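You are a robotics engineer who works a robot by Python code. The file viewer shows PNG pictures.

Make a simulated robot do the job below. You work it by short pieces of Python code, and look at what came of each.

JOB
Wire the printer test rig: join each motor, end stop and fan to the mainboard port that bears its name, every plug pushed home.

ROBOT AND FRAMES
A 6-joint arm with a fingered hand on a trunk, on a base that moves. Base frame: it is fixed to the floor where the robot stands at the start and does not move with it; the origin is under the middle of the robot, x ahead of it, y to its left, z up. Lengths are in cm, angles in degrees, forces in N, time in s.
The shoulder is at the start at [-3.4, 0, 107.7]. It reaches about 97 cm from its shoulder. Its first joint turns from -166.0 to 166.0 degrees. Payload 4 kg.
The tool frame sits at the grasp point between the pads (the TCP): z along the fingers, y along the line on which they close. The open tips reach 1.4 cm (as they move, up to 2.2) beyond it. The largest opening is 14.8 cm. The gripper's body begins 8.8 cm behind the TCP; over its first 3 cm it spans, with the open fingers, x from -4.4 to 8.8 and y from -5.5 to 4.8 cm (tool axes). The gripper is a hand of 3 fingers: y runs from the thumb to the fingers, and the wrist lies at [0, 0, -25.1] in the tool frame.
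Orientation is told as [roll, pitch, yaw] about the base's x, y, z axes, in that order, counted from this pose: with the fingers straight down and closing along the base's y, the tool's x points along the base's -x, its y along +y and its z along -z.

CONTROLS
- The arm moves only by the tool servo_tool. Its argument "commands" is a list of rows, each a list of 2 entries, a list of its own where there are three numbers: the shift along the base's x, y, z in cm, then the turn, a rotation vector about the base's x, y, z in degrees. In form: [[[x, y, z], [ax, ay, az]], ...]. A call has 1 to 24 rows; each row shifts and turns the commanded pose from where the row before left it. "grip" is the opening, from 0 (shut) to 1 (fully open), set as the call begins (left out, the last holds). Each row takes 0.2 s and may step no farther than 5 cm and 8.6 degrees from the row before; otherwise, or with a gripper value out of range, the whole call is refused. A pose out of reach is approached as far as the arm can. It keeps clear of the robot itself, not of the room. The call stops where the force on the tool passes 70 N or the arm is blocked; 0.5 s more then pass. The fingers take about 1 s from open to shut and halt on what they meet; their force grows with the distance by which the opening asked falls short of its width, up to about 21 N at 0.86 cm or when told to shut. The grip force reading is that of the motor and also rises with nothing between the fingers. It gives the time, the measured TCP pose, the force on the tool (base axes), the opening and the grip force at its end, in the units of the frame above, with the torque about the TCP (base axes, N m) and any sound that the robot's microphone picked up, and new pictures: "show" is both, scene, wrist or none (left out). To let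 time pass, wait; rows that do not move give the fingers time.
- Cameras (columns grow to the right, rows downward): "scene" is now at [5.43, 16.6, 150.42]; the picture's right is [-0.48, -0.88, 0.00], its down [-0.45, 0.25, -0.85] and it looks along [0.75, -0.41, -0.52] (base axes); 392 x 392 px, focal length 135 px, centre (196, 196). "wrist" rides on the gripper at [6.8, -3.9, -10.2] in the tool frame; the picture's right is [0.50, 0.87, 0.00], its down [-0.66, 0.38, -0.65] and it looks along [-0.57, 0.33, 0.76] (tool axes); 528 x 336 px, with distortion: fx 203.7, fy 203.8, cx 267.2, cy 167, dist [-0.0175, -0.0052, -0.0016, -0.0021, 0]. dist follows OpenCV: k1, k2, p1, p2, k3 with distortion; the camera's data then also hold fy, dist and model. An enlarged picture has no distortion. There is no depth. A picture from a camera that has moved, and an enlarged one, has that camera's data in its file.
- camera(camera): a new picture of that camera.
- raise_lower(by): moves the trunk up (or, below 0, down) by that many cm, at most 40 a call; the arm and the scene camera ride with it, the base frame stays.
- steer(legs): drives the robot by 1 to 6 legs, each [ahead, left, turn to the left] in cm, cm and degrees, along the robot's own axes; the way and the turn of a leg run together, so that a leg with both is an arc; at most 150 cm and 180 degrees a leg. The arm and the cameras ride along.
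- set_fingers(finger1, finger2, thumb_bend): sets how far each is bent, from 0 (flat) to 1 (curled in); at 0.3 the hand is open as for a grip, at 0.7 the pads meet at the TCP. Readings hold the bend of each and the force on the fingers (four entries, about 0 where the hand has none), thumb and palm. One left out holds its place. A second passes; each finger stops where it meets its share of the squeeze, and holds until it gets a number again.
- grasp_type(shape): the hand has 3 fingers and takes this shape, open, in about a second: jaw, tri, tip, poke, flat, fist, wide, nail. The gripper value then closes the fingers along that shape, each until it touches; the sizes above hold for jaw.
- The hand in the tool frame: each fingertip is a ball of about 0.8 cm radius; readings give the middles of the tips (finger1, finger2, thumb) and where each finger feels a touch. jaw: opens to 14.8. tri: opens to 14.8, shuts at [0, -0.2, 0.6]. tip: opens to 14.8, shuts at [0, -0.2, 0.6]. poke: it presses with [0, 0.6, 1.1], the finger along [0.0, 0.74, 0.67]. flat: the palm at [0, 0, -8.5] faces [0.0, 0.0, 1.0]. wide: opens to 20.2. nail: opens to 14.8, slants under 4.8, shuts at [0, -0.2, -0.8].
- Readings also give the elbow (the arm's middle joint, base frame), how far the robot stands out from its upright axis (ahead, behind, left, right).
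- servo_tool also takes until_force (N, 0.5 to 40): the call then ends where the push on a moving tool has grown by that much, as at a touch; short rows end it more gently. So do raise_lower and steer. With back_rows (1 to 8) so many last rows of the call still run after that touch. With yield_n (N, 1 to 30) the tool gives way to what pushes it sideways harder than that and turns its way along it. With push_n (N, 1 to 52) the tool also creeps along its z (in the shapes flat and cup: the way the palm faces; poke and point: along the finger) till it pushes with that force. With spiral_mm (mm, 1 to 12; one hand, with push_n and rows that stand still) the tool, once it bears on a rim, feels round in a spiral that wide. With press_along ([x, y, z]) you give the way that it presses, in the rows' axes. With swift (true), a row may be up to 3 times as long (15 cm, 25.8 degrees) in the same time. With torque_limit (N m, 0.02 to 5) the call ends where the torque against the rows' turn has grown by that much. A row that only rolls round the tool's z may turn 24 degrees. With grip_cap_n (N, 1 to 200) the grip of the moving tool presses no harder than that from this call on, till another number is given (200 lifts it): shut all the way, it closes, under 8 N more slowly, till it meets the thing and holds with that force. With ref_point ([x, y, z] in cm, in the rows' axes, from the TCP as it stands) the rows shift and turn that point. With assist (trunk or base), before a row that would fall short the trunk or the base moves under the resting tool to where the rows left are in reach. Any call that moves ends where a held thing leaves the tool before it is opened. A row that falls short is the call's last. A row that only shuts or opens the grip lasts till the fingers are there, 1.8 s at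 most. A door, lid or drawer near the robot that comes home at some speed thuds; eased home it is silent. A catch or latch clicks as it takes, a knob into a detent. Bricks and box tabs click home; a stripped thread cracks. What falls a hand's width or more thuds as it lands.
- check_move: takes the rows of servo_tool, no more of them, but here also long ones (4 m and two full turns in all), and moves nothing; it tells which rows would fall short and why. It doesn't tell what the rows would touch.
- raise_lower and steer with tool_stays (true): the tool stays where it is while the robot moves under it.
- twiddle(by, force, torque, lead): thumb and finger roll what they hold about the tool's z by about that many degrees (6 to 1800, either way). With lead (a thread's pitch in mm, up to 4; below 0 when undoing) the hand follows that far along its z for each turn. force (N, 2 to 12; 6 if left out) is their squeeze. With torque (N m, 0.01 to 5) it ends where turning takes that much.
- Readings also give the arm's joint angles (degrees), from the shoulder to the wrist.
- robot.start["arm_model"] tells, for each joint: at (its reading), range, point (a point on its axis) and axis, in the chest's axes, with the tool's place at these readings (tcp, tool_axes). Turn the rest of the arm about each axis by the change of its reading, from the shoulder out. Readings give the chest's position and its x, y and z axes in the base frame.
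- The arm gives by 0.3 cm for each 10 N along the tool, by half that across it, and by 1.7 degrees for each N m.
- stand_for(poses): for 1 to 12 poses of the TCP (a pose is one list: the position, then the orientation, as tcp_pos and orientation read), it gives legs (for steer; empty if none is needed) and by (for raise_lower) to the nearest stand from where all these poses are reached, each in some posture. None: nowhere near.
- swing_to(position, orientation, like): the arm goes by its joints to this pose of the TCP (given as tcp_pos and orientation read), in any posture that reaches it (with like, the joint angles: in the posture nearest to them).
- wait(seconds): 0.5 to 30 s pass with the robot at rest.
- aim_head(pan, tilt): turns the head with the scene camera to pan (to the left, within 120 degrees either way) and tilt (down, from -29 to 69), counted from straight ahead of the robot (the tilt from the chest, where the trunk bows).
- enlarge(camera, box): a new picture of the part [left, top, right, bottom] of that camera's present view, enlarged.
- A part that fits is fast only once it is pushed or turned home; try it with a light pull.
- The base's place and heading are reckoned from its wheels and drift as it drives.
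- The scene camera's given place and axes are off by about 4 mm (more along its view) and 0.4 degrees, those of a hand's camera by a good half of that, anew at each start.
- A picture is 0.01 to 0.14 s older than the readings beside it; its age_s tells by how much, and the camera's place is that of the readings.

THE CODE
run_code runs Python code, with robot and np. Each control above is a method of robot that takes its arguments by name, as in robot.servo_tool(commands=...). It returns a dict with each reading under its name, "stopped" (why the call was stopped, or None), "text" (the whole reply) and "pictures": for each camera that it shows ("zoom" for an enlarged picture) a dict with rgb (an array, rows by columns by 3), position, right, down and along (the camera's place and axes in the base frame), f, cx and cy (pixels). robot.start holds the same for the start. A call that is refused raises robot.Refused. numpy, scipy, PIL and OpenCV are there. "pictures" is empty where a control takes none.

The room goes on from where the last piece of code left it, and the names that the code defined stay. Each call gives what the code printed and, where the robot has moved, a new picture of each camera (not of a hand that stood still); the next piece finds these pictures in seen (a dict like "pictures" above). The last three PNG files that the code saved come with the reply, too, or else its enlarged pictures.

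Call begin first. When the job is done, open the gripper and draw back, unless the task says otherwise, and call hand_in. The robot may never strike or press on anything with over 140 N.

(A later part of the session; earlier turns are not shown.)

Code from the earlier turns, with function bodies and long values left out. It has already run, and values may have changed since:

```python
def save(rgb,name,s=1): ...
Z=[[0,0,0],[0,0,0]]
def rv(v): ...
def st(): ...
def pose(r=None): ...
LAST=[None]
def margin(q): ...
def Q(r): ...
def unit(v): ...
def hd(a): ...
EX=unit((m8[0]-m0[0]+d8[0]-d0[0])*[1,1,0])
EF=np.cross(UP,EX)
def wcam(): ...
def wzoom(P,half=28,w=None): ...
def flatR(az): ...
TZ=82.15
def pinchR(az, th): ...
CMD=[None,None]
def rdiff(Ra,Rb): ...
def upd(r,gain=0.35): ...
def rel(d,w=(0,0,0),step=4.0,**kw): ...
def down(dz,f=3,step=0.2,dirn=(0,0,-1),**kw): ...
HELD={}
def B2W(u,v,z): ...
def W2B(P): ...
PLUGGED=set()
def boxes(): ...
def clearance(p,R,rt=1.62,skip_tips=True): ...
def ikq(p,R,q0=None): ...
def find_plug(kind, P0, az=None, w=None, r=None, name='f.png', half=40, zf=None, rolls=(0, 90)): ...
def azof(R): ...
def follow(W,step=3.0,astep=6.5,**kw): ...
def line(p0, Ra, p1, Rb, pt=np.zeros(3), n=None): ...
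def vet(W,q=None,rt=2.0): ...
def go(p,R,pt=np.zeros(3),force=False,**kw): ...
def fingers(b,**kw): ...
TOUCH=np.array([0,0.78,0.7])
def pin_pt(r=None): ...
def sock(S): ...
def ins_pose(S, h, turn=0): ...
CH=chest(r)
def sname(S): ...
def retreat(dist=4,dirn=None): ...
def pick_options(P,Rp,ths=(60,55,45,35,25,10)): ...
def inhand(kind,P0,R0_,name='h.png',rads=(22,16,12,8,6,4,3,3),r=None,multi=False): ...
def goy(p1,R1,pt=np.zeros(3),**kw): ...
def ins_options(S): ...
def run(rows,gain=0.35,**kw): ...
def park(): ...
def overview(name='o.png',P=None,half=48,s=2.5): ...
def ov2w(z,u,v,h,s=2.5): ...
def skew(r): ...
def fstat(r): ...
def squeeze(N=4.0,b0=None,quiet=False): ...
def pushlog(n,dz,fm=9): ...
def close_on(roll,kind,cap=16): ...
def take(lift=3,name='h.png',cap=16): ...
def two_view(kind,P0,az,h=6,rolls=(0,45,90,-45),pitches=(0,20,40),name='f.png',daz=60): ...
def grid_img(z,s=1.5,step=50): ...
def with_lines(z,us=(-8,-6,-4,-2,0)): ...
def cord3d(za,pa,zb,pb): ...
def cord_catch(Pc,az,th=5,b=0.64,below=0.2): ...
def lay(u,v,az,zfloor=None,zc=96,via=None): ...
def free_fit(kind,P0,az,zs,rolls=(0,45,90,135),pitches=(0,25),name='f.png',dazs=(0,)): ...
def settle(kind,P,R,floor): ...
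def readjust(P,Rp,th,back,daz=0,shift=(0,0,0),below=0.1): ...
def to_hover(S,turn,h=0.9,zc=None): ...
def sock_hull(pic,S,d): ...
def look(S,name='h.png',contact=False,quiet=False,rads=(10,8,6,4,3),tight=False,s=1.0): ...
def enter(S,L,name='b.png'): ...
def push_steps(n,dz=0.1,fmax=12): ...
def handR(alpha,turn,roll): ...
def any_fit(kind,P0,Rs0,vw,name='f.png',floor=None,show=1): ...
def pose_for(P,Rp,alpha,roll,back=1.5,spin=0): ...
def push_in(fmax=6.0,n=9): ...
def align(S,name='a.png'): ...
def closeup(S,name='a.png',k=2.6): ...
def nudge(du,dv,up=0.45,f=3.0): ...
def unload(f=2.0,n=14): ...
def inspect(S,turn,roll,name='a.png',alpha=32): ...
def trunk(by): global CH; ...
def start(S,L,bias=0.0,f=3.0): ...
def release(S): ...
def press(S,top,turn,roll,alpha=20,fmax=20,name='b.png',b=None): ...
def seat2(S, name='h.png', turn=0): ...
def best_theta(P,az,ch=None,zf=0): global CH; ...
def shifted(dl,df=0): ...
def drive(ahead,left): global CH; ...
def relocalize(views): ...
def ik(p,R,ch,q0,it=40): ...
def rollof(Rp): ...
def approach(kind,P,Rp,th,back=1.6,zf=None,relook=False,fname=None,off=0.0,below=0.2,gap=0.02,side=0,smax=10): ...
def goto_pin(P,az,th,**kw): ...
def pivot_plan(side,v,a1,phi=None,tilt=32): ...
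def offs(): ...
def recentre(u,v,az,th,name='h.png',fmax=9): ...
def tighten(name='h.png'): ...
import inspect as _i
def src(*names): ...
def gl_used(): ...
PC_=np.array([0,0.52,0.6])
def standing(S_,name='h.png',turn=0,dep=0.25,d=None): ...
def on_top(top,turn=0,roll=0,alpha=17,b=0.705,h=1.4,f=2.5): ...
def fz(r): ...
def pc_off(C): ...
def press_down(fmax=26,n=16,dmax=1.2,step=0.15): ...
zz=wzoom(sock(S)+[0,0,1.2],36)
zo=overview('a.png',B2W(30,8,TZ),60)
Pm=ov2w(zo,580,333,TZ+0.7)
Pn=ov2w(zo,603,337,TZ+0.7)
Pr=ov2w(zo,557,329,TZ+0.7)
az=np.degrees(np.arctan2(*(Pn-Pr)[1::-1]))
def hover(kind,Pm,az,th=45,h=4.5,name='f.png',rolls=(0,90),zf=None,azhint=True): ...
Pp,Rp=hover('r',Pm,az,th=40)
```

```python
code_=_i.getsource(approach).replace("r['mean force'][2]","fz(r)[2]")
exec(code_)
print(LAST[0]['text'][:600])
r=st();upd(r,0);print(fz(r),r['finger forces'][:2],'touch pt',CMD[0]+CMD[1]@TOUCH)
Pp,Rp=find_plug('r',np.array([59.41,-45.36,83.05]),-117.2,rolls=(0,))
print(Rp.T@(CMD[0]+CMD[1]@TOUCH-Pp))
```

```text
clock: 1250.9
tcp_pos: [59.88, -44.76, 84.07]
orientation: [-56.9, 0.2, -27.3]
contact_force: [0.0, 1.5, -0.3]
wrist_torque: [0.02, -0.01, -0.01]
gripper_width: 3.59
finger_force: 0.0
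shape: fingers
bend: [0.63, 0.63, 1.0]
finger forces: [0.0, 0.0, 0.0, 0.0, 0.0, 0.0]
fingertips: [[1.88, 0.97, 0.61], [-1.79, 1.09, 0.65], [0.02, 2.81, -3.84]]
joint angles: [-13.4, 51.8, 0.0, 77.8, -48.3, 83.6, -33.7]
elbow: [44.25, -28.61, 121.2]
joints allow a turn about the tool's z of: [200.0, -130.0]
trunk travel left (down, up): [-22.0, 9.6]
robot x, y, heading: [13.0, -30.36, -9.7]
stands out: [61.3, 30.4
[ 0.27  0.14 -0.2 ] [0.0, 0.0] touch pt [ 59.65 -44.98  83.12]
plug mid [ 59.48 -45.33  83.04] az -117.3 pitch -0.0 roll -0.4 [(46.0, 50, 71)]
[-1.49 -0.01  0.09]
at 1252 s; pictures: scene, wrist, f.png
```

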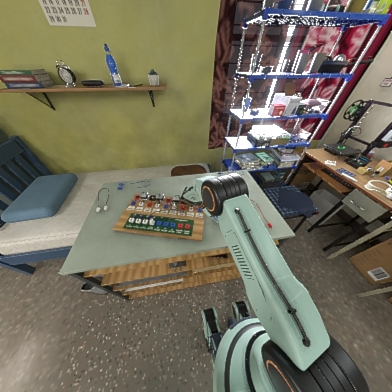

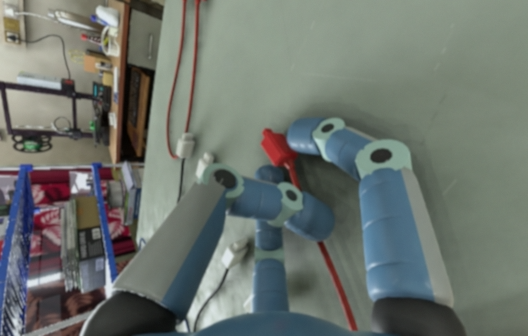

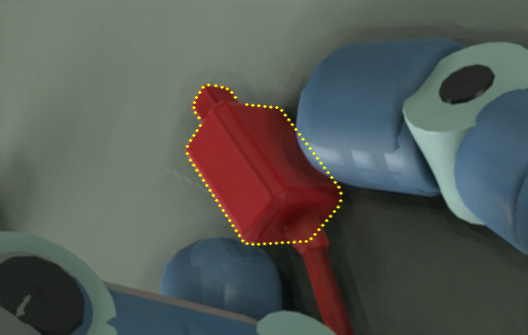

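```python
HELD['plan']=('r',0,33,1.5)
take(lift=3,cap=16)
S=('M',7);print(sname(S));ins_options(S)
```

```text
b 0.670 [[1.19, 0.33, 0.57], [-1.16, 0.29, 0.58]] [6.2, 6.2]
in hand alpha 33.8 off [0.  1.7 3.2] pinch in plug [-1.52  0.02  0.17] [(49.0, 54, 95)] N [6.0, 6.1]
skew (0.04, -0.01)
HEAD FAN
0 (array([-36.,  23., 117., -76.,  34., 116.]), 30) (1.1, 6.77) thumb side [ 0.1 -0.8]
180 (array([ -14.,   48.,   64.,   16.,   88., -156.]), 16) (1.1, 6.77) thumb side [-0.1  0.8]
at 1260 s; pictures: scene, wrist, h.png
```

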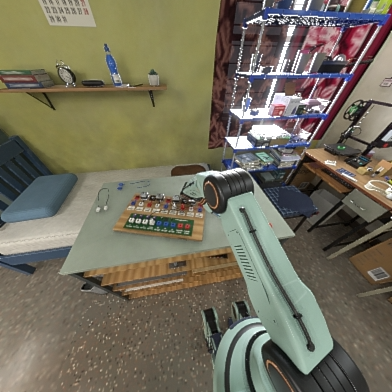

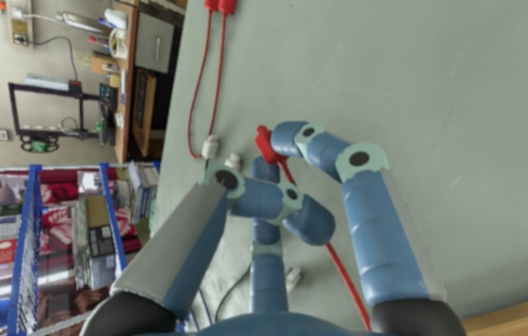

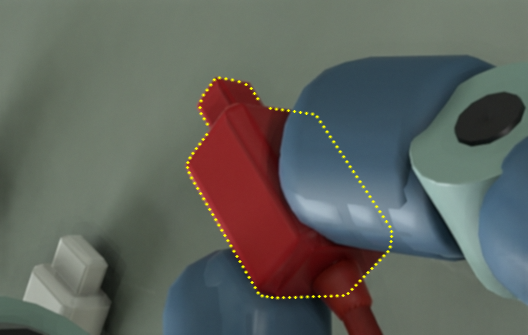

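```python
tighten()
r=to_hover(S,0,h=1.5,zc=97)
L=align(S,'a.png')
zo=overview('b.png',B2W(15,5,TZ),45)
```

```text
1261.3 skew (-0.14, -0.09) [[1.07, 0.07, 0.43], [-1.1, 0.21, 0.52]] [8.5, 8.5] [0.69, 0.69]
in hand alpha 35.5 off [0.  0.8 2.8] pinch in plug [-1.55  0.04  0.18] [(49.0, 53, 95)] N [8.6, 8.5]
in hand alpha 37.9 off [ 0.1 -0.1  3.9] pinch in plug [-1.6  -0.01  0.24] [(48.0, 52, 95)] N [8.5, 8.4]
tip-slot [0.13 0.33 1.42] rot [-0.6  0.2 -0.1] alpha 38.0 plug (41.0, 41, 75) slots [(36, 36), (36, 36), (28, 36)] init 0.94 shift [-0.23  0.2  -0.07]
tip-slot [ 0.09 -0.    0.64] rot [ 0.3 -0.1 -0. ] alpha 38.1 plug (29.0, 30, 75) slots [(36, 36), (13, 17), (36, 36)] init 0.95 shift [-0.29  0.36 -0.16]
at 1277 s; pictures: scene, wrist, h.png, a.png, b.png
```

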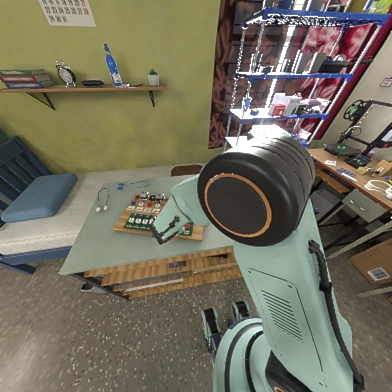

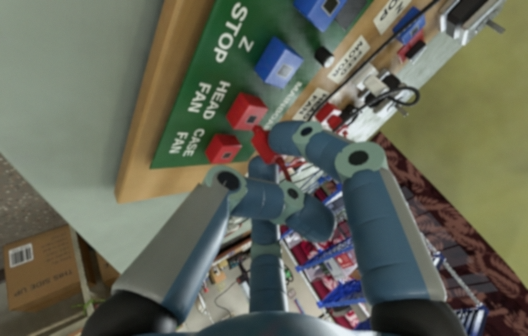

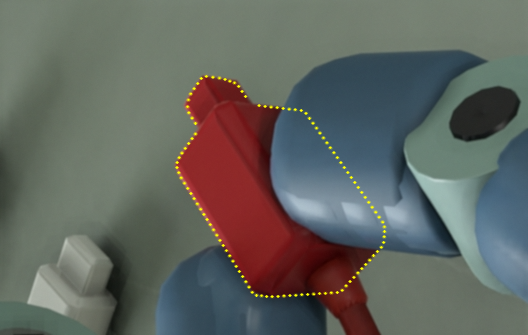

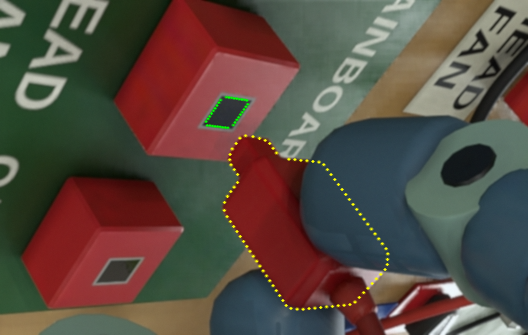

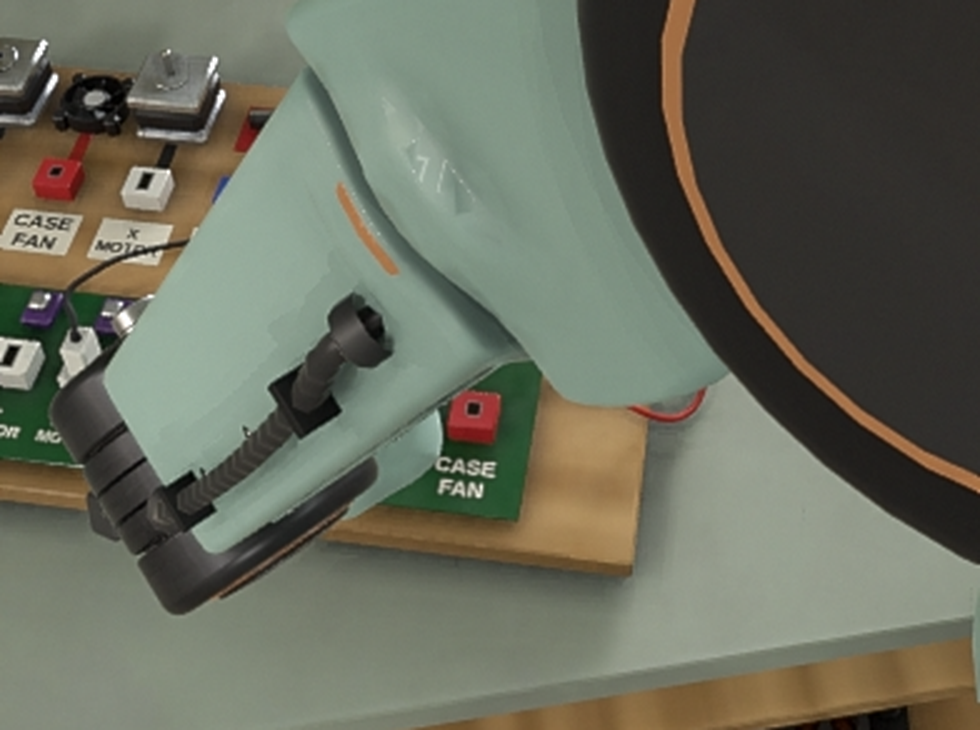

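```python
z=start(S,L)
```

```text
push [(88.74, -0.2), (88.74, -0.1), (88.6, 0.1), (88.53, 0.9), (88.4, 1.2), (88.53, 2.6), (88.48, 3.5)] F uv [-0.  -0.8] skew (0.01, -0.06) [9.1, 9.5]
hand went beyond the rim level by 0.13
at 1286 s; pictures: scene, wrist, a.png
```

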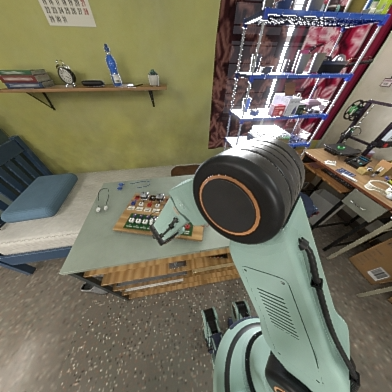

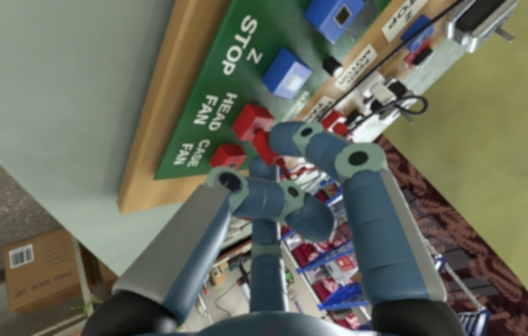

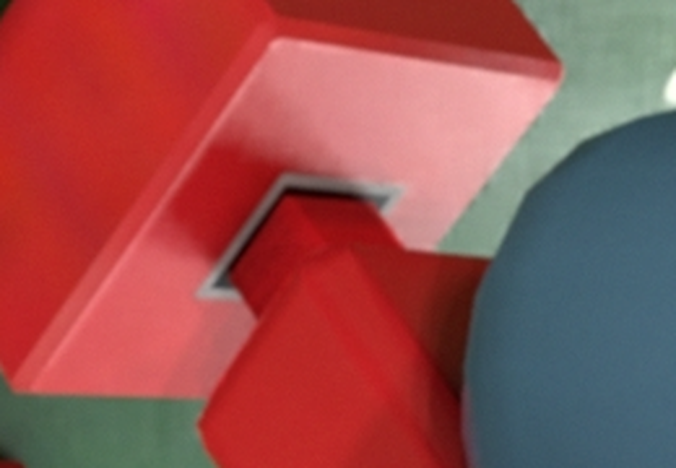

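```python
r=push_in(8.5,9)
z=closeup(S)
L=look(S,'h.png')
```

```text
push [(88.24, 5.0), (88.19, 5.9), (88.12, 6.5), (88.09, 7.2), (87.94, 8.7)] F uv [ 0.2 -1.4] skew (-0.02, 0.03) [9.8, 10.6]
tip-slot [-0.16 -0.27 -0.64] rot [-2.4  0.  -0.3] alpha 40.7 plug (17.0, 22, 75) slots [(0, 0), (0, 0), (17, 20)] init 0.59 shift [-0.12  0.02 -0.1 ]
at 1292 s; pictures: scene, wrist, a.png, h.png
```

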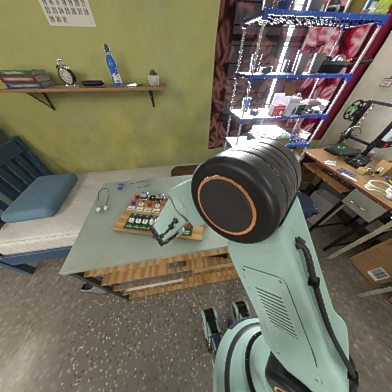

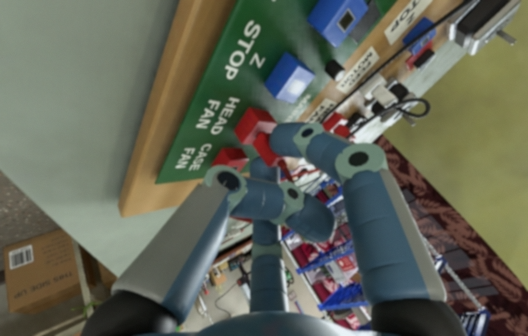

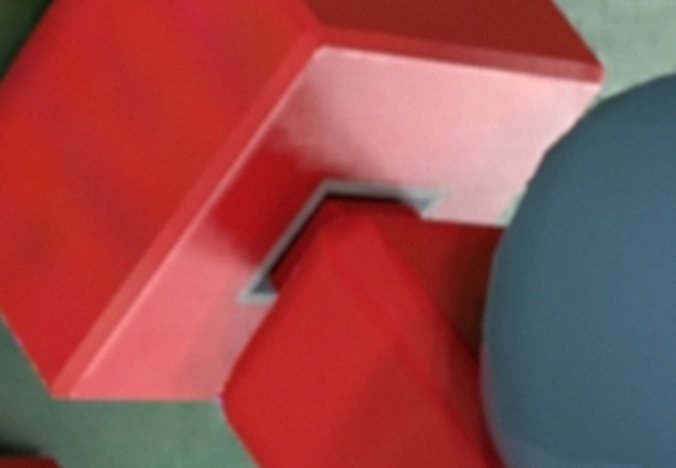

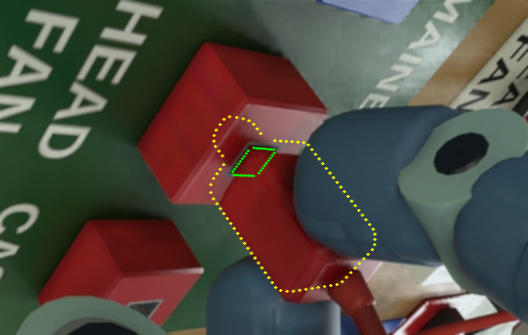

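```python
r=push_in(13,6)
z=closeup(S)
```

```text
[ heard: snap ]
push [(87.82, 7.5), (87.78, 7.1), (87.52, 7.5), (87.51, 7.8), (87.5, 10.0), (87.34, 9.7)] F uv [ 0.3 -0.7] skew (0.02, -0.03) [10.1, 10.8]
at 1298 s; pictures: scene, wrist, a.png
```

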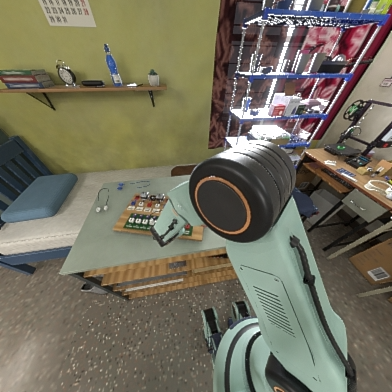

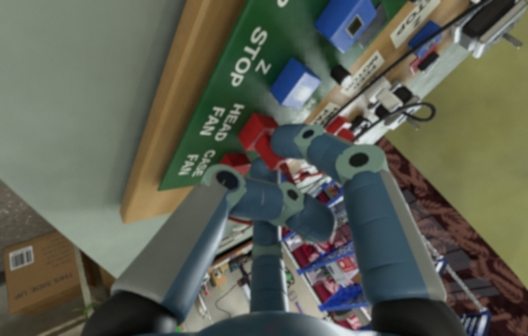

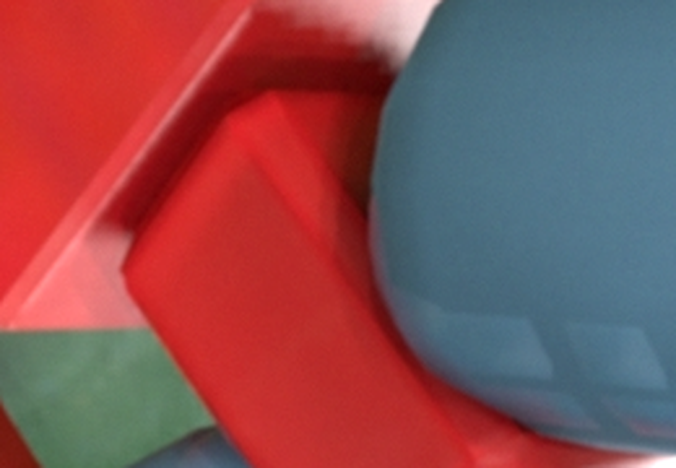

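```python
def finish(S_,turn=0,roll=0,alpha=22,fmax=22,name='a.png',dep=0.75,b=0.705):
    # release, press on the top, inspect
    top=release(S_);top[2]=sock(S_)[2]+2.22+0.8-dep
    PLUGGED.add(S_)
    a=CMD[0]+CMD[1]@PC_
    go(np.r_[a[:2],top[2]+1.4]-CMD[1]@PC_,CMD[1],PC_,step=0.5,force=True,until_force=3)
    r=on_top(top,turn,roll,alpha,b=b)
    save(wzoom(top-[0,0,0.9],36)['rgb'],'b.png')
    r=press_down(fmax,dmax=1.0);print(pc_off(top))
    unload(3.0);r=fingers(0.61);CMD[0]=None;upd(r)
    rel([0,0,0.8],step=0.3)
    inspect(S_,turn,roll,name,alpha=min(36,alpha+12))
finish(S)
```

```text
[[0.85, 0.58, 0.63], [-0.84, 0.52, 0.61]] [0.1, 0.0]
touch False PC-top [ 0.05 -0.04  0.44] [0.0, -0.1, 1.6] [[0.77, 0.38, 0.59], [-0.78, 0.37, 0.66]] [0.1, 0.0]
[(0.01, 5.2), (0.03, 7.9), (0.15, 10.3), (0.04, 17.0), (-0.11, 18.5), (-0.11, 22.5)] Fuv [ 4.1 -1.2] [[0.83, 0.33, 0.72], [-0.7, 0.51, 0.75]] [7.8, 15.7]
[-0.03 -0.04  0.63]
at 1327 s; pictures: scene, wrist, b.png, a.png
```

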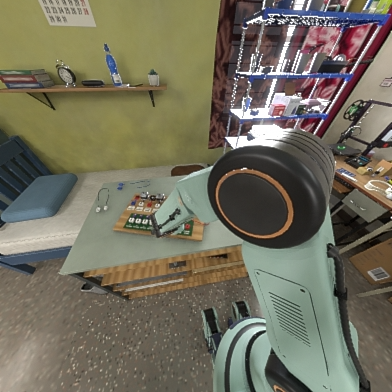

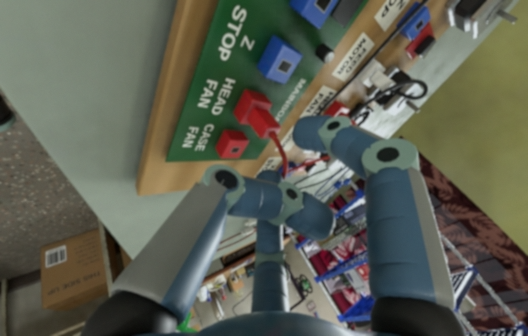

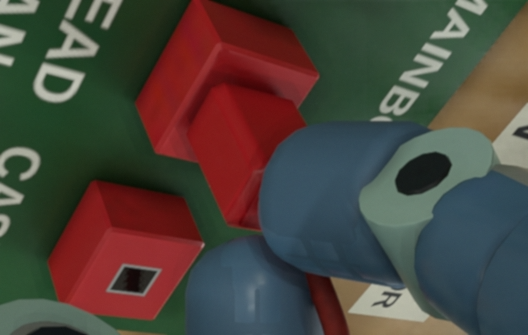

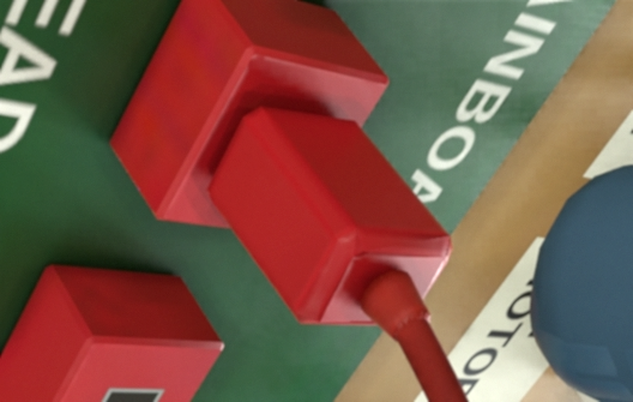

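```python
fingers(0.58)
retreat(7,unit(-CMD[1][:,2]-0.3*EF));park()
zo=overview('a.png',B2W(15,10,TZ),60)
```

```text
at 1336 s; pictures: scene, wrist, a.png
```

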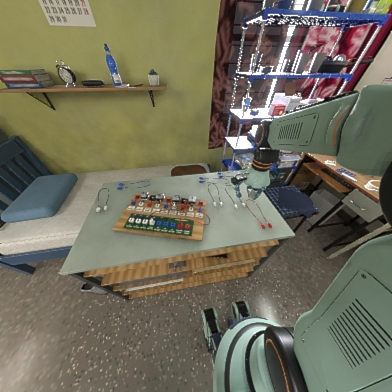

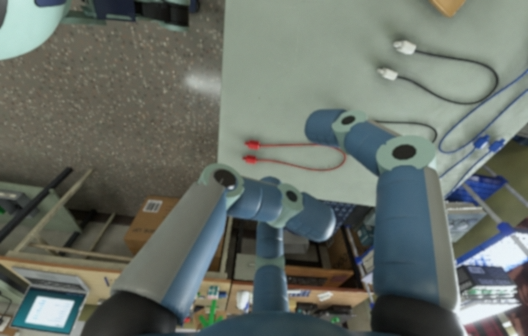

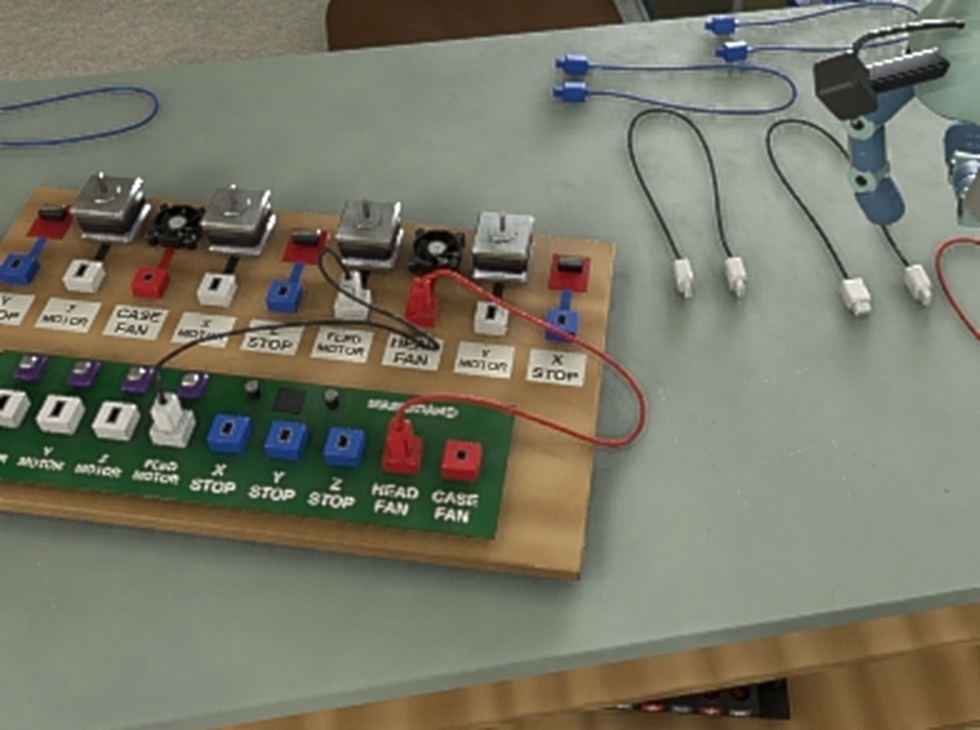

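```python
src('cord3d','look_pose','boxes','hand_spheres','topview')
Rt=handR(20,0,0);T=B2W(18,12,86)
goy(T+[0,0,9]-Rt@PC_,Rt,PC_,step=3)
v1=wcam();save(wzoom(T,90,v1)['rgb'],'a.png',1.6)
for S_ in [('M',1),('D',2),('D',7),('D',8),('M',4),('D',4),('M',6),('M',8),('D',3),('M',0)]:
    out=[]
    for al in (20,35):
        R=handR(al,0,0);p=sock(S_)+[0,0,1.6]-R@TOUCH;q=ikq(p,R);out.append((None if q is None else round(margin(q)),None if q is None else q.round(),clearance(p,R,1.4)))
    print(S_,out)
```

```text
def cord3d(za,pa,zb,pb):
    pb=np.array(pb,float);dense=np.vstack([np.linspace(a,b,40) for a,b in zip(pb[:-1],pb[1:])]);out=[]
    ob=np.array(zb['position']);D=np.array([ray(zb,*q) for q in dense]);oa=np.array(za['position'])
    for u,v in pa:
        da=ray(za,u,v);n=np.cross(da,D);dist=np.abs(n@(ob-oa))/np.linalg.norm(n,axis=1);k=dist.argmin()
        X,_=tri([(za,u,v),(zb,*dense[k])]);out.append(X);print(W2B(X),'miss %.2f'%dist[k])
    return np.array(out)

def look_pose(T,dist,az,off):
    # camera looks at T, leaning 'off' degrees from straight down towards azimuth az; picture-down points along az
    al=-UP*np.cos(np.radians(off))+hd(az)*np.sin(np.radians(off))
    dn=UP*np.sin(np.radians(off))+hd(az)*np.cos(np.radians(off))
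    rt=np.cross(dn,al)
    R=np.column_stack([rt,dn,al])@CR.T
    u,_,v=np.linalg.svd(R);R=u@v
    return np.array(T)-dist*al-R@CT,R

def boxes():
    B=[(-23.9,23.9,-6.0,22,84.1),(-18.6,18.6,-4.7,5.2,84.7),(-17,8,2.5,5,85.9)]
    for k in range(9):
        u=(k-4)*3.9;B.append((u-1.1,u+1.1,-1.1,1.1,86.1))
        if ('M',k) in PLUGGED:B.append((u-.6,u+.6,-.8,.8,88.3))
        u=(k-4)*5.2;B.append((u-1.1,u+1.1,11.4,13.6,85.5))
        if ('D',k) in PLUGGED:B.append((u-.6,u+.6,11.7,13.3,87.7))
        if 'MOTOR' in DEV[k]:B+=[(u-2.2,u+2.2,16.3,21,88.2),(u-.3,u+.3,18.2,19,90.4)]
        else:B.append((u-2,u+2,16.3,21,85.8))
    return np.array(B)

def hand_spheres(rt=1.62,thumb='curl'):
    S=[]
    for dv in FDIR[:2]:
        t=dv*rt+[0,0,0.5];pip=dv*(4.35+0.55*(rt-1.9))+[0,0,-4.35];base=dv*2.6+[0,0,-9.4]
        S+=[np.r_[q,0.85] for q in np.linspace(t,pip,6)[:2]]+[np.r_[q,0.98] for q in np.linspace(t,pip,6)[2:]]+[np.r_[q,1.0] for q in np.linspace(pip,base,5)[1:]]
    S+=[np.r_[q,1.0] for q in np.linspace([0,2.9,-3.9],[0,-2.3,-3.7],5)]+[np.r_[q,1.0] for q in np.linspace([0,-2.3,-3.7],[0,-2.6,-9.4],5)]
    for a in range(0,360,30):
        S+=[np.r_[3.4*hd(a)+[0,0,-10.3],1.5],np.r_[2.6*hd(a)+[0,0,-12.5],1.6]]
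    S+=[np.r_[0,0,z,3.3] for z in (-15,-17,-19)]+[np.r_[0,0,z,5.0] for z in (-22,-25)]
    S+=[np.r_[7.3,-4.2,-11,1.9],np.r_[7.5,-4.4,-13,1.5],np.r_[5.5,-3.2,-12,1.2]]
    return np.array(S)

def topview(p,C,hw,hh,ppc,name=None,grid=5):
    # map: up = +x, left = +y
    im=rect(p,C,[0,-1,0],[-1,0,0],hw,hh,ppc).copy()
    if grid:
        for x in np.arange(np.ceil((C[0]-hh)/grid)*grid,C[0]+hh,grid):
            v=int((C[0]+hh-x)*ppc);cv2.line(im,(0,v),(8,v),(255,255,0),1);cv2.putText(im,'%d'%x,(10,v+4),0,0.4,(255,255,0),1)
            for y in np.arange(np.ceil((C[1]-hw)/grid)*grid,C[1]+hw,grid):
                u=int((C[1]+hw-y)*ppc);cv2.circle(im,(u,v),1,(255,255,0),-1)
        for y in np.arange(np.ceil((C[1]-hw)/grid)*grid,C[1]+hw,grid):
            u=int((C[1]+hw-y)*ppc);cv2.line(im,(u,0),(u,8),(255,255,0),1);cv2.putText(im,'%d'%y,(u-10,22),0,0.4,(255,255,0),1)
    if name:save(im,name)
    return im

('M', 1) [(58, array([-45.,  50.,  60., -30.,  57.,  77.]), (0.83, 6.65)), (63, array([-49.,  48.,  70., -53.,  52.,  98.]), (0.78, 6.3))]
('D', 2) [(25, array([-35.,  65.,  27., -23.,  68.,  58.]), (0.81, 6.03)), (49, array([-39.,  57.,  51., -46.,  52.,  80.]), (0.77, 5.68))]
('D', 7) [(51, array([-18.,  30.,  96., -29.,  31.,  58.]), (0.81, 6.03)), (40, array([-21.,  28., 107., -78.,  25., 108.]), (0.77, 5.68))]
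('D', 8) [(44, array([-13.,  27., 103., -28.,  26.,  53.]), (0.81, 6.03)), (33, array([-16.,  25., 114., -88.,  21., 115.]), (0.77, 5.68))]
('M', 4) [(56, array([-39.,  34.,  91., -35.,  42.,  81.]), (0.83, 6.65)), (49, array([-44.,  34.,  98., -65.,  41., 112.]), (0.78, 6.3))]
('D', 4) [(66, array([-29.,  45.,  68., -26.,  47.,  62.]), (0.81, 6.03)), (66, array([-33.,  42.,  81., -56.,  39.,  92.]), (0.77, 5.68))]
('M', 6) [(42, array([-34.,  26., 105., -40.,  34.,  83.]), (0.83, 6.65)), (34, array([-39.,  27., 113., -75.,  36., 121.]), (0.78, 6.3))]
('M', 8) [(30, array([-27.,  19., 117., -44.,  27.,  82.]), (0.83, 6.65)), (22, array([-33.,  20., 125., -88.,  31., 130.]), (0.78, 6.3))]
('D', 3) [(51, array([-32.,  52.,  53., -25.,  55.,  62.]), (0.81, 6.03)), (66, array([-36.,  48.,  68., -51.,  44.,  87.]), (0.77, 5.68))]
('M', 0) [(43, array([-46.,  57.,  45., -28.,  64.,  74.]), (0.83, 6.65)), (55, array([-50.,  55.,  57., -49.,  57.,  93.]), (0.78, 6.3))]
at 1338 s; pictures: scene, wrist, a.png
```

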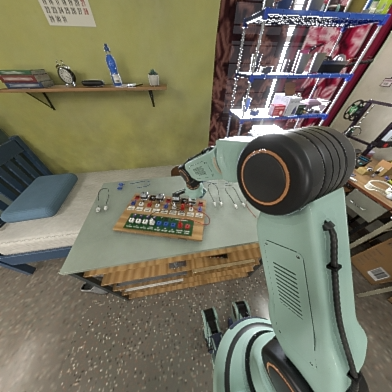

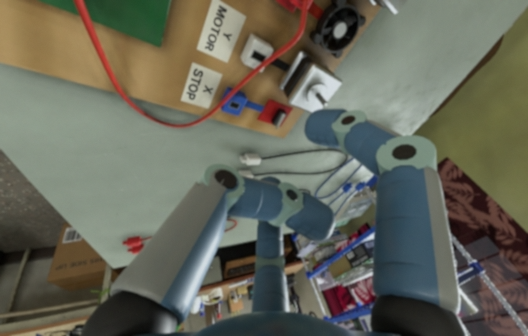

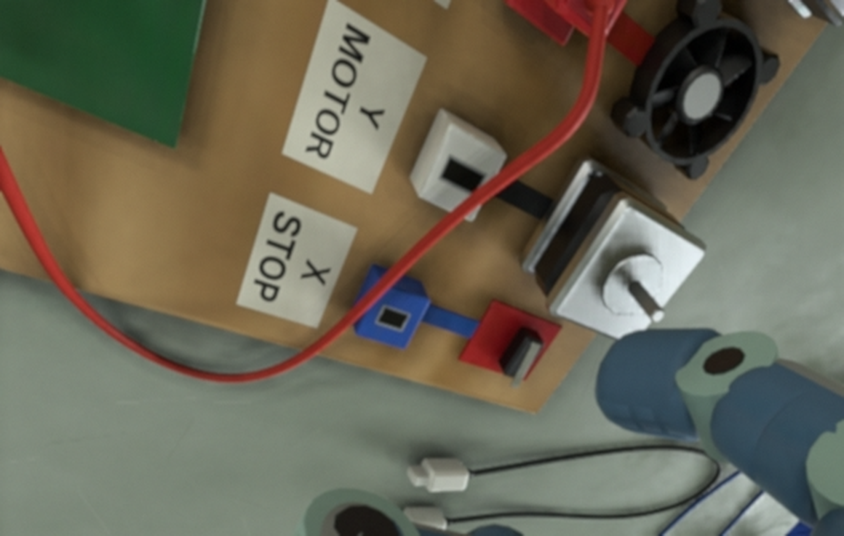

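```python
zw=wzoom(T,90,v1)
pa=np.array([(600,10),(590,90),(540,150),(470,205),(400,270),(320,345),(230,377),(130,345),(50,270),(5,170)])/1.6
pb=np.array([(425,280),(432,273),(445,272),(480,290),(520,312),(560,333),(600,357),(635,390),(643,415),(628,440),(600,441),(550,425),(500,408),(450,398),(410,401),(400,420)])/2.5+[0,50]
X=cord3d(zw,pa,zo,pb)
save(zw['rgb'],'a.png',1)
```

```text
[ 7.21 44.01 27.75] miss 0.02
[11.68 12.15 89.57] miss 0.00
[13.41 12.62 88.06] miss 0.01
[15.32 11.48 88.28] miss 0.00
[18.48 11.3  86.39] miss 0.00
[23.23 10.61 84.07] miss 0.23
[20.09  6.53 91.61] miss 0.00
[15.48  4.3  97.63] miss 0.00
[13.87  3.74 99.24] miss 0.01
[13.28  3.5  99.28] miss 0.01
at 1338 s; pictures: a.png
```

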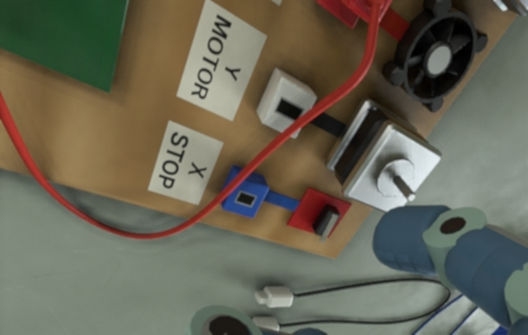

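```python
Pm=np.array([47.2,-61.7,TZ+0.8]);az=170
pick_options(Pm+1.1*hd(az),flatR(az))
go(CMD[0]+[0,0,4],CMD[1])
Pp,Rp=hover('r',Pm,az,th=40,h=5)
```

```text
60 (array([ 21.,  70.,  39., -18., 118., -22.]), -3) (23.21, 0.25)
55 (array([ 21.,  65.,  47., -16., 110., -21.]), 5) (23.7, 0.44)
45 (array([ 22.,  56.,  61., -13.,  96., -20.]), 19) (24.65, 0.81)
35 (array([ 24.,  48.,  73., -10.,  83., -20.]), 32) (25.51, 1.15)
25 (array([ 25.,  41.,  83.,  -7.,  69., -22.]), 46) (26.23, 1.45)
10 (array([ 28.,  33.,  98.,  -0.,  50., -28.]), 49) (27.03, 1.8)
plug mid [ 46.68 -61.43  83.18] az -166.3 pitch -0.9 roll 9.6 [(9.0, 16, 55)]
at 1344 s; pictures: scene, wrist, f.png
```

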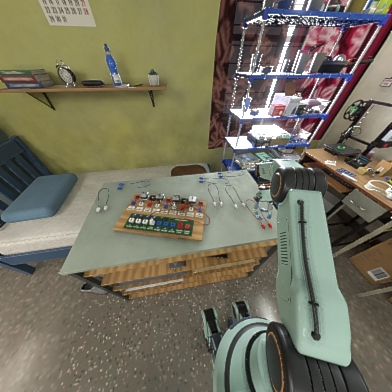

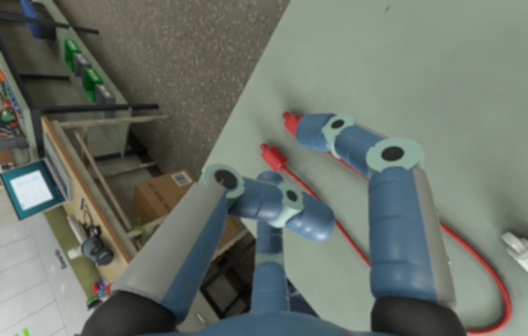

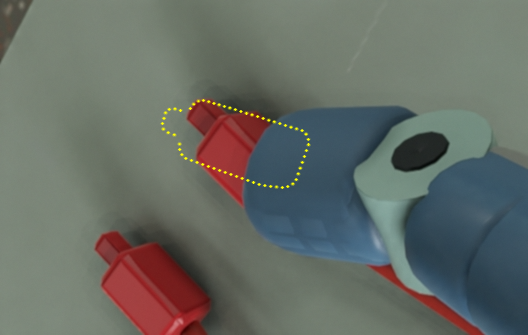

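```python
def hover(kind,Pm,az,th=40,h=4.5,name='f.png',rolls=(0,90),zf=None,azhint=True,direct=False):
    R=pinchR(az,th);Pm=np.array(Pm,float);fingers(0.605)
    p=Pm+[0,0,h]-2.3*hd(az)+2.0*R[:,0]-R@TOUCH
    if not direct: goy(p+[0,0,4],R,TOUCH,step=3)
    goy(p,R,TOUCH)
    return find_plug(kind,Pm,az if azhint else None,name=name,rolls=rolls,zf=zf)
Pp,Rp=hover('r',Pm,az,th=40,h=4.5,direct=True)
```

```text
plug mid [ 47.16 -61.58  83.08] az 169.2 pitch 0.4 roll -1.2 [(51.0, 51, 54)]
at 1346 s; pictures: scene, wrist, f.png
```

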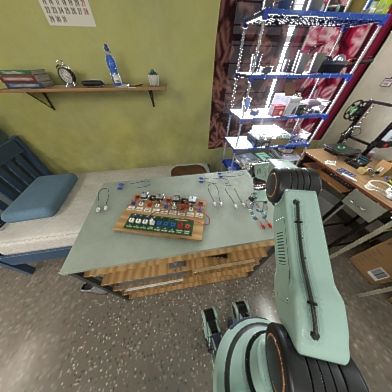

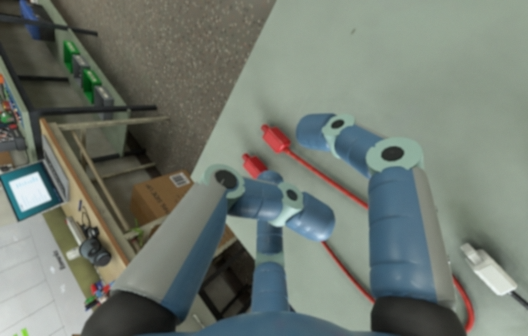

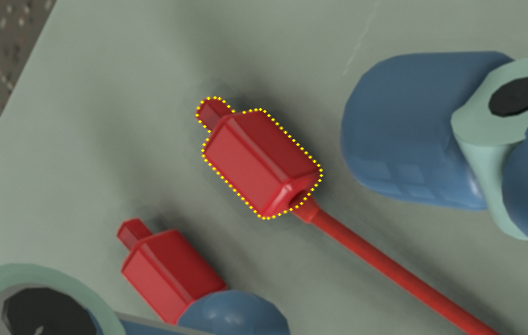

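```python
def pick(kind,P,Rp,th,back=1.6,zf=None,cap=16,lift=3,gap=0.02,do=True):
    approach(kind,P,Rp,th,back=back,zf=zf,gap=gap)
    roll=rollof(Rp)[0]
    P2,R2=find_plug(kind,P-1.1*Rp[:,0],azof(Rp),rolls=(roll,),zf=zf)
    if np.linalg.norm(P2-P)>0.7 or np.linalg.norm(rdiff(R2,Rp))%180>12 and np.linalg.norm(rdiff(R2,Rp))<168: print('fit moved');return P2,R2
    tp=CMD[0]+CMD[1]@TOUCH;e=P2-back*R2[:,0]-tp;print('touch in plug',R2.T@(tp-P2));e[2]=0
    if np.linalg.norm(e)>0.16:
        rel([0,0,0.15],gain=0);rel(e,gain=0);rel([0,0,-0.15],gain=0)
    if do:take(lift=lift,cap=cap)
    return P2,R2
Pp,Rp=pick('r',Pp,Rp,53)
S=('M',8);print(sname(S));ins_options(S)
```

```text
touch-G [-0.03  0.02 -0.13] z 82.94
plug mid [ 47.24 -61.61  83.13] az 169.0 pitch 0.9 roll -1.0 [(48.0, 50, 70)]
touch in plug [-1.49 -0.03 -0.18]
b 0.673 [[1.4, 0.66, 0.51], [-0.96, 0.19, 0.58]] [5.4, 5.4]
in hand alpha 42.8 off [ 1.   2.6 15.4] pinch in plug [-1.53  0.   -0.13] [(64.0, 68, 102)] N [5.4, 5.3]
skew (0.37, -0.11)
CASE FAN
0 (array([ -36.,   23.,  127., -100.,   42.,  129.]), 20) (0.65, 5.96) thumb side [ 0.3 -0.7]
180 (array([  -9.,   52.,   60.,   20.,   98., -171.]), 1) (0.89, 5.96) thumb side [-0.3  0.7]
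at 1365 s; pictures: scene, wrist, f.png, h.png
```

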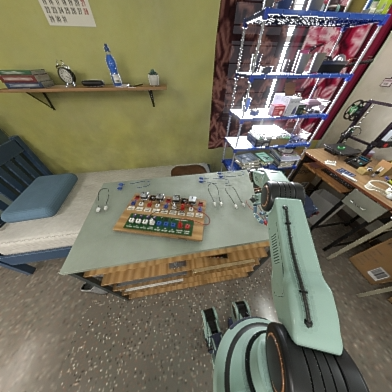

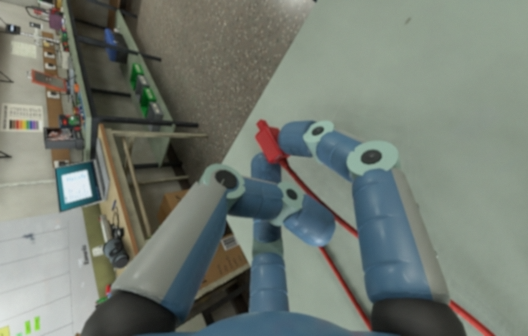

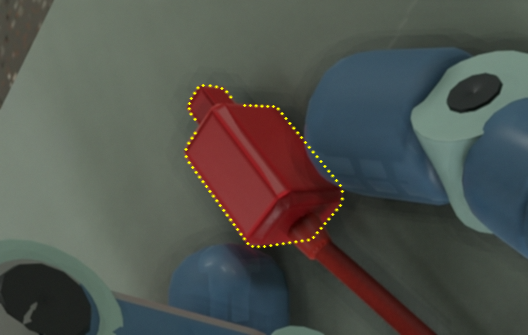

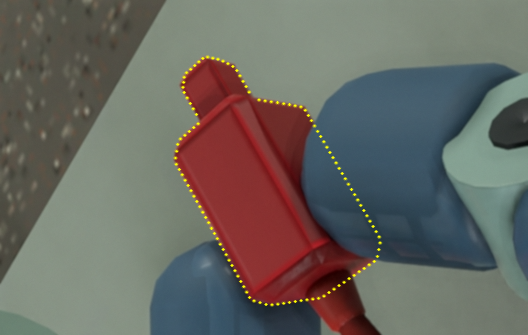

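```python
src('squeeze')
def putdown(zf=None):
    zf=TZ if zf is None else zf
    pin=pin_pt();Rw=CMD[1]@HELD['R'];az=azof(Rw)
    Rd=flatR(az)@rv([HELD['roll'],0,0]);Rd=min([Rd,Rd@rv([180,0,0])],key=lambda A:np.linalg.norm(rdiff(A,Rw)))
    a=CMD[0]+CMD[1]@pin
    go(np.r_[a[:2],zf+1.7]-CMD[1]@pin,CMD[1],pin,step=1,force=True)
    r=down(1.0,1.8,0.12);c=CMD[0]+CMD[1]@(HELD['P']-1.1*HELD['R'][:,0])
    HELD['on']=False;fingers(0.63);r=fingers(0.615);rel([0,0,0.25],gain=0)
    return c,az
c,az=putdown()
Pp,Rp=find_plug('r',c,az,rolls=(0,))
print(Rp.T@(CMD[0]+CMD[1]@TOUCH-Pp))
```

```text
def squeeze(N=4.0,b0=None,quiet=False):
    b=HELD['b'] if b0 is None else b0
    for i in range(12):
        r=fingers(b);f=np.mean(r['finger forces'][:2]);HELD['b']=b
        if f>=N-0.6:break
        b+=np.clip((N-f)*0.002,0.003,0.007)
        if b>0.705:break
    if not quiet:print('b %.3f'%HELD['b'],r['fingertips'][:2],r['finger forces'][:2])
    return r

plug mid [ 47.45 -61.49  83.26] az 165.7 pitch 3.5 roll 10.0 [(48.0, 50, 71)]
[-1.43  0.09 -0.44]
at 1372 s; pictures: scene, wrist, f.png
```

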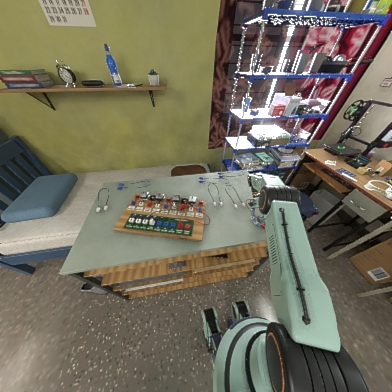

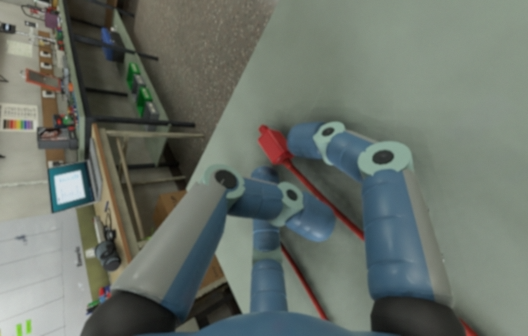

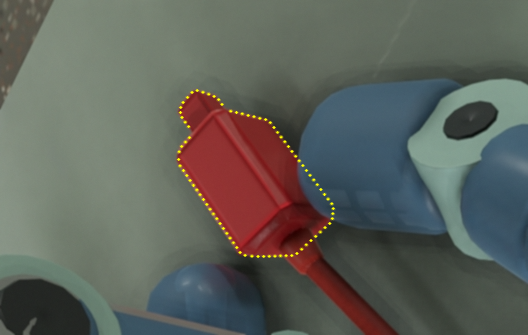

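```python
print(st()['fingertips'],LAST[0]['finger forces'])
rel([0,0,1.0],step=0.4);fingers(0.605);r=fingers(0.615);print(r['fingertips'])
Pp,Rp=find_plug('r',Pp-1.1*Rp[:,0],az,rolls=(0,))
def seat_on(kind,P,Rp,th,back=1.6,up=0.1,gap=0.02):
    # from just above: fingertips beside the plug, pinch point 'up' above the plug's axis
    az=azof(Rp);roll,dr=rollof(Rp);R=rv(hd(az)*np.clip(0.7*dr,-10,10))@pinchR(az,th);G=P-back*Rp[:,0]+[0,0,up]
    go(G+[0,0,0.9]-R@TOUCH,R,TOUCH,step=1,force=True);fingers((0.651 if roll==0 else 0.64)-gap)
    r=down(0.9,2.4,0.1)
    if r['stopped']:
      for i in range(5):
        r=run([[[0,0,0.06],[0,0,0]],Z,Z,Z],gain=0)
        if fz(r)[2]<0.7 and max(r['finger forces'][:2])<0.3:break
    r=st();p,Rm=pose(r);print('touch in plug',Rp.T@(p+Rm@TOUCH-P),'z',(p+Rm@TOUCH)[2].round(2),r['fingertips'][:2])
    HELD['plan']=(kind,roll,90-th+np.degrees(np.arcsin(Rp[2,0])),back)
seat_on('r',Pp,Rp,53,up=0.12)
take(lift=2.5)
```

```text
[[2.58, 0.85, 0.62], [-2.18, 0.87, 0.64], [-0.04, 2.82, -3.83]] [0.7, 2.1, 0.0, 0.0, 0.1, 0.0]
[[2.08, 1.16, 0.67], [-2.08, 1.19, 0.53], [-0.04, 2.82, -3.83]]
plug mid [ 47.27 -61.52  83.19] az 166.9 pitch 2.6 roll 11.6 [(44.0, 45, 67)]
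touch in plug [-1.59  0.02  0.22] z 83.39 [[1.72, 0.99, 0.61], [-1.85, 1.05, 0.61]]
b 0.670 [[1.13, 0.36, 0.46], [-1.05, 0.33, 0.41]] [6.0, 6.0]
in hand alpha 44.9 off [-0.  -3.3  2.9] pinch in plug [-1.57  0.12  0.17] [(54.0, 58, 97)] N [6.0, 6.0]
skew (0.03, 0.05)
at 1388 s; pictures: scene, wrist, f.png, h.png
```

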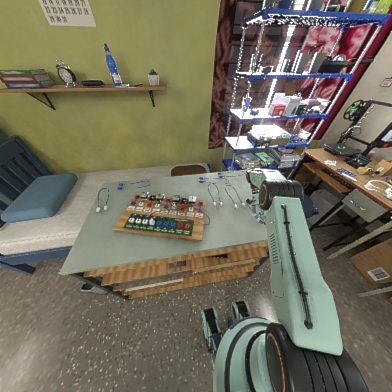

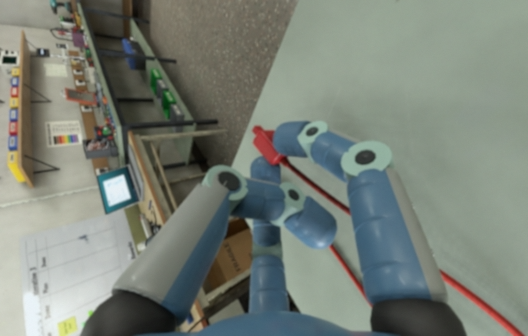

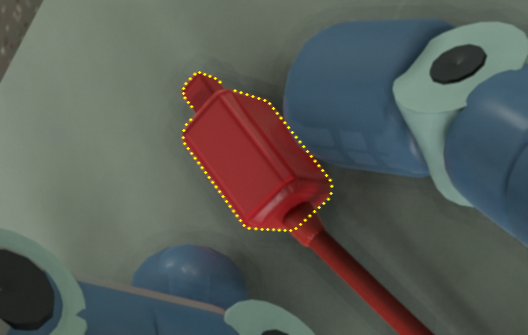

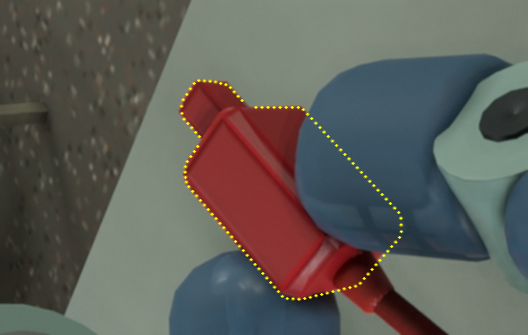

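```python
tighten()
recentre(*W2B(CMD[0]+CMD[1]@pin_pt()+3*EX*-1)[:2],166,54,fmax=5)
ins_options(S)
```

```text
1389.9 skew (0.15, 0.11) [[1.09, 0.19, 0.33], [-0.97, 0.04, 0.22]] [8.9, 8.9] [0.69, 0.7]
in hand alpha 47.0 off [-0.  -3.6  2. ] pinch in plug [-1.66  0.08  0.31] [(54.0, 59, 98)] N [8.9, 8.9]
[(1.62, 0.6), (1.46, 0.0), (1.2, 0.4), (1.2, -0.0), (1.14, 2.5), (1.04, 3.7), (1.07, 5.4)]
in hand alpha 47.4 off [-0.1 -3.8  0.8] pinch in plug [-1.62  0.04  0.19] [(56.0, 60, 98)] N [9.5, 9.7]
0 (array([ -35.,   22.,  132., -116.,   42.,  158.]), 14) (1.11, 5.76) thumb side [ 0.  -0.7]
180 (array([ -11.,   57.,   52.,   16.,  106., -155.]), 9) (0.82, 5.76) thumb side [-0.   0.7]
at 1401 s; pictures: scene, wrist, h.png
```

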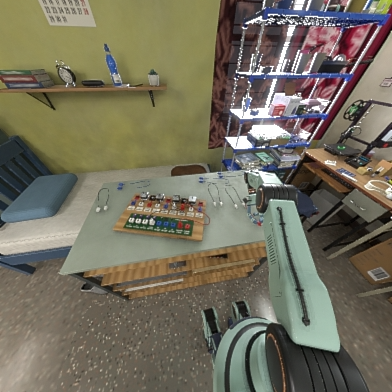

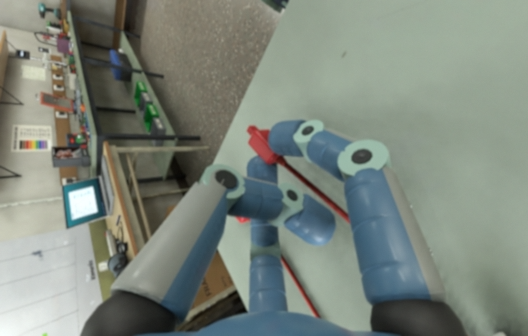

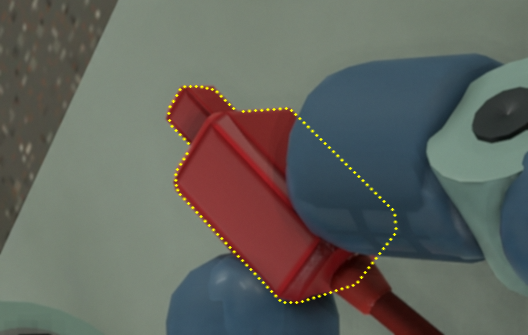

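```python
r=to_hover(S,0,h=1.5,zc=95)
L=align(S,'a.png')
zo=overview('b.png',B2W(32,3,TZ),55)
```

```text
Traceback (most recent call last):
  File "code177", line 1, in <module>
    r=to_hover(S,0,h=1.5,zc=95)
  File "code96", line 5, in to_hover
    go(CMD[0]+[0,0,zc-a[2]],CMD[1],step=2)
    ~~^^^^^^^^^^^^^^^^^^^^^^^^^^^^^^^^^^^^
  File "code33", line 35, in go
    if not v['ok'] and not force: raise RuntimeError(str(v))
                                  ^^^^^^^^^^^^^^^^^^^^^^^^^^
RuntimeError: {'ok': False, 'margin': -4, 'clear': 22.41, 'table': 3.41, 'jump': 1, 'q': array([ 20.,  54.,  49., -12., 119., -18.])}
at 1401 s; pictures: none, as the robot has not moved
```

```python
def to_hover(S_,turn,h=0.9,zc=None):
    HELD['turn']=turn;p,R=ins_pose(S_,h,turn);pin=pin_pt();a=CMD[0]+CMD[1]@pin;b=p+R@pin
    zc=zc or max(b[2]+8,a[2])
    for da in (0,15,30,45):
        R1=rv(CMD[1][:,0]*da)@CMD[1]
        if R1[2,2]>CMD[1][2,2]+1e-6:R1=rv(-CMD[1][:,0]*da)@CMD[1]
        W=line(CMD[0],CMD[1],np.r_[a[:2],zc]-R1@pin,R1,pin)
        if vet(W)['ok']:break
    else: raise RuntimeError('lift')
    follow(W,step=2,astep=5)
    goy(p+[0,0,zc-b[2]],R,pin,step=2.5,astep=5)
    go(p+[0,0,2.5],R,step=1.5)
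    inhand(HELD['kind'],HELD['P'],HELD['R'],None,multi=True)
    p,R=ins_pose(S_,h,turn)
    r=go(p,R,step=1.0,astep=3,until_force=4,force=True);return r
r=to_hover(S,0,h=1.5,zc=95)
L=align(S,'a.png')
zo=overview('b.png',B2W(32,3,TZ),55)
```

```text
in hand alpha 50.6 off [-0.  -2.  -0.5] pinch in plug [-1.7  -0.08  0.44] [(41.0, 57, 97)] N [9.0, 9.1]
tip-slot [0.12 0.35 1.61] rot [ 0.3  0.2 -0.1] alpha 50.3 plug (39.0, 46, 77) slots [(27, 36)] init 0.95 shift [-0.24  0.25 -0.25]
tip-slot [ 0.01 -0.09  0.67] rot [ 0.8  0.4 -0.4] alpha 49.9 plug (30.0, 38, 77) slots [(36, 36)] init 0.92 shift [-0.12  0.13 -0.05]
at 1412 s; pictures: scene, wrist, a.png, b.png
```

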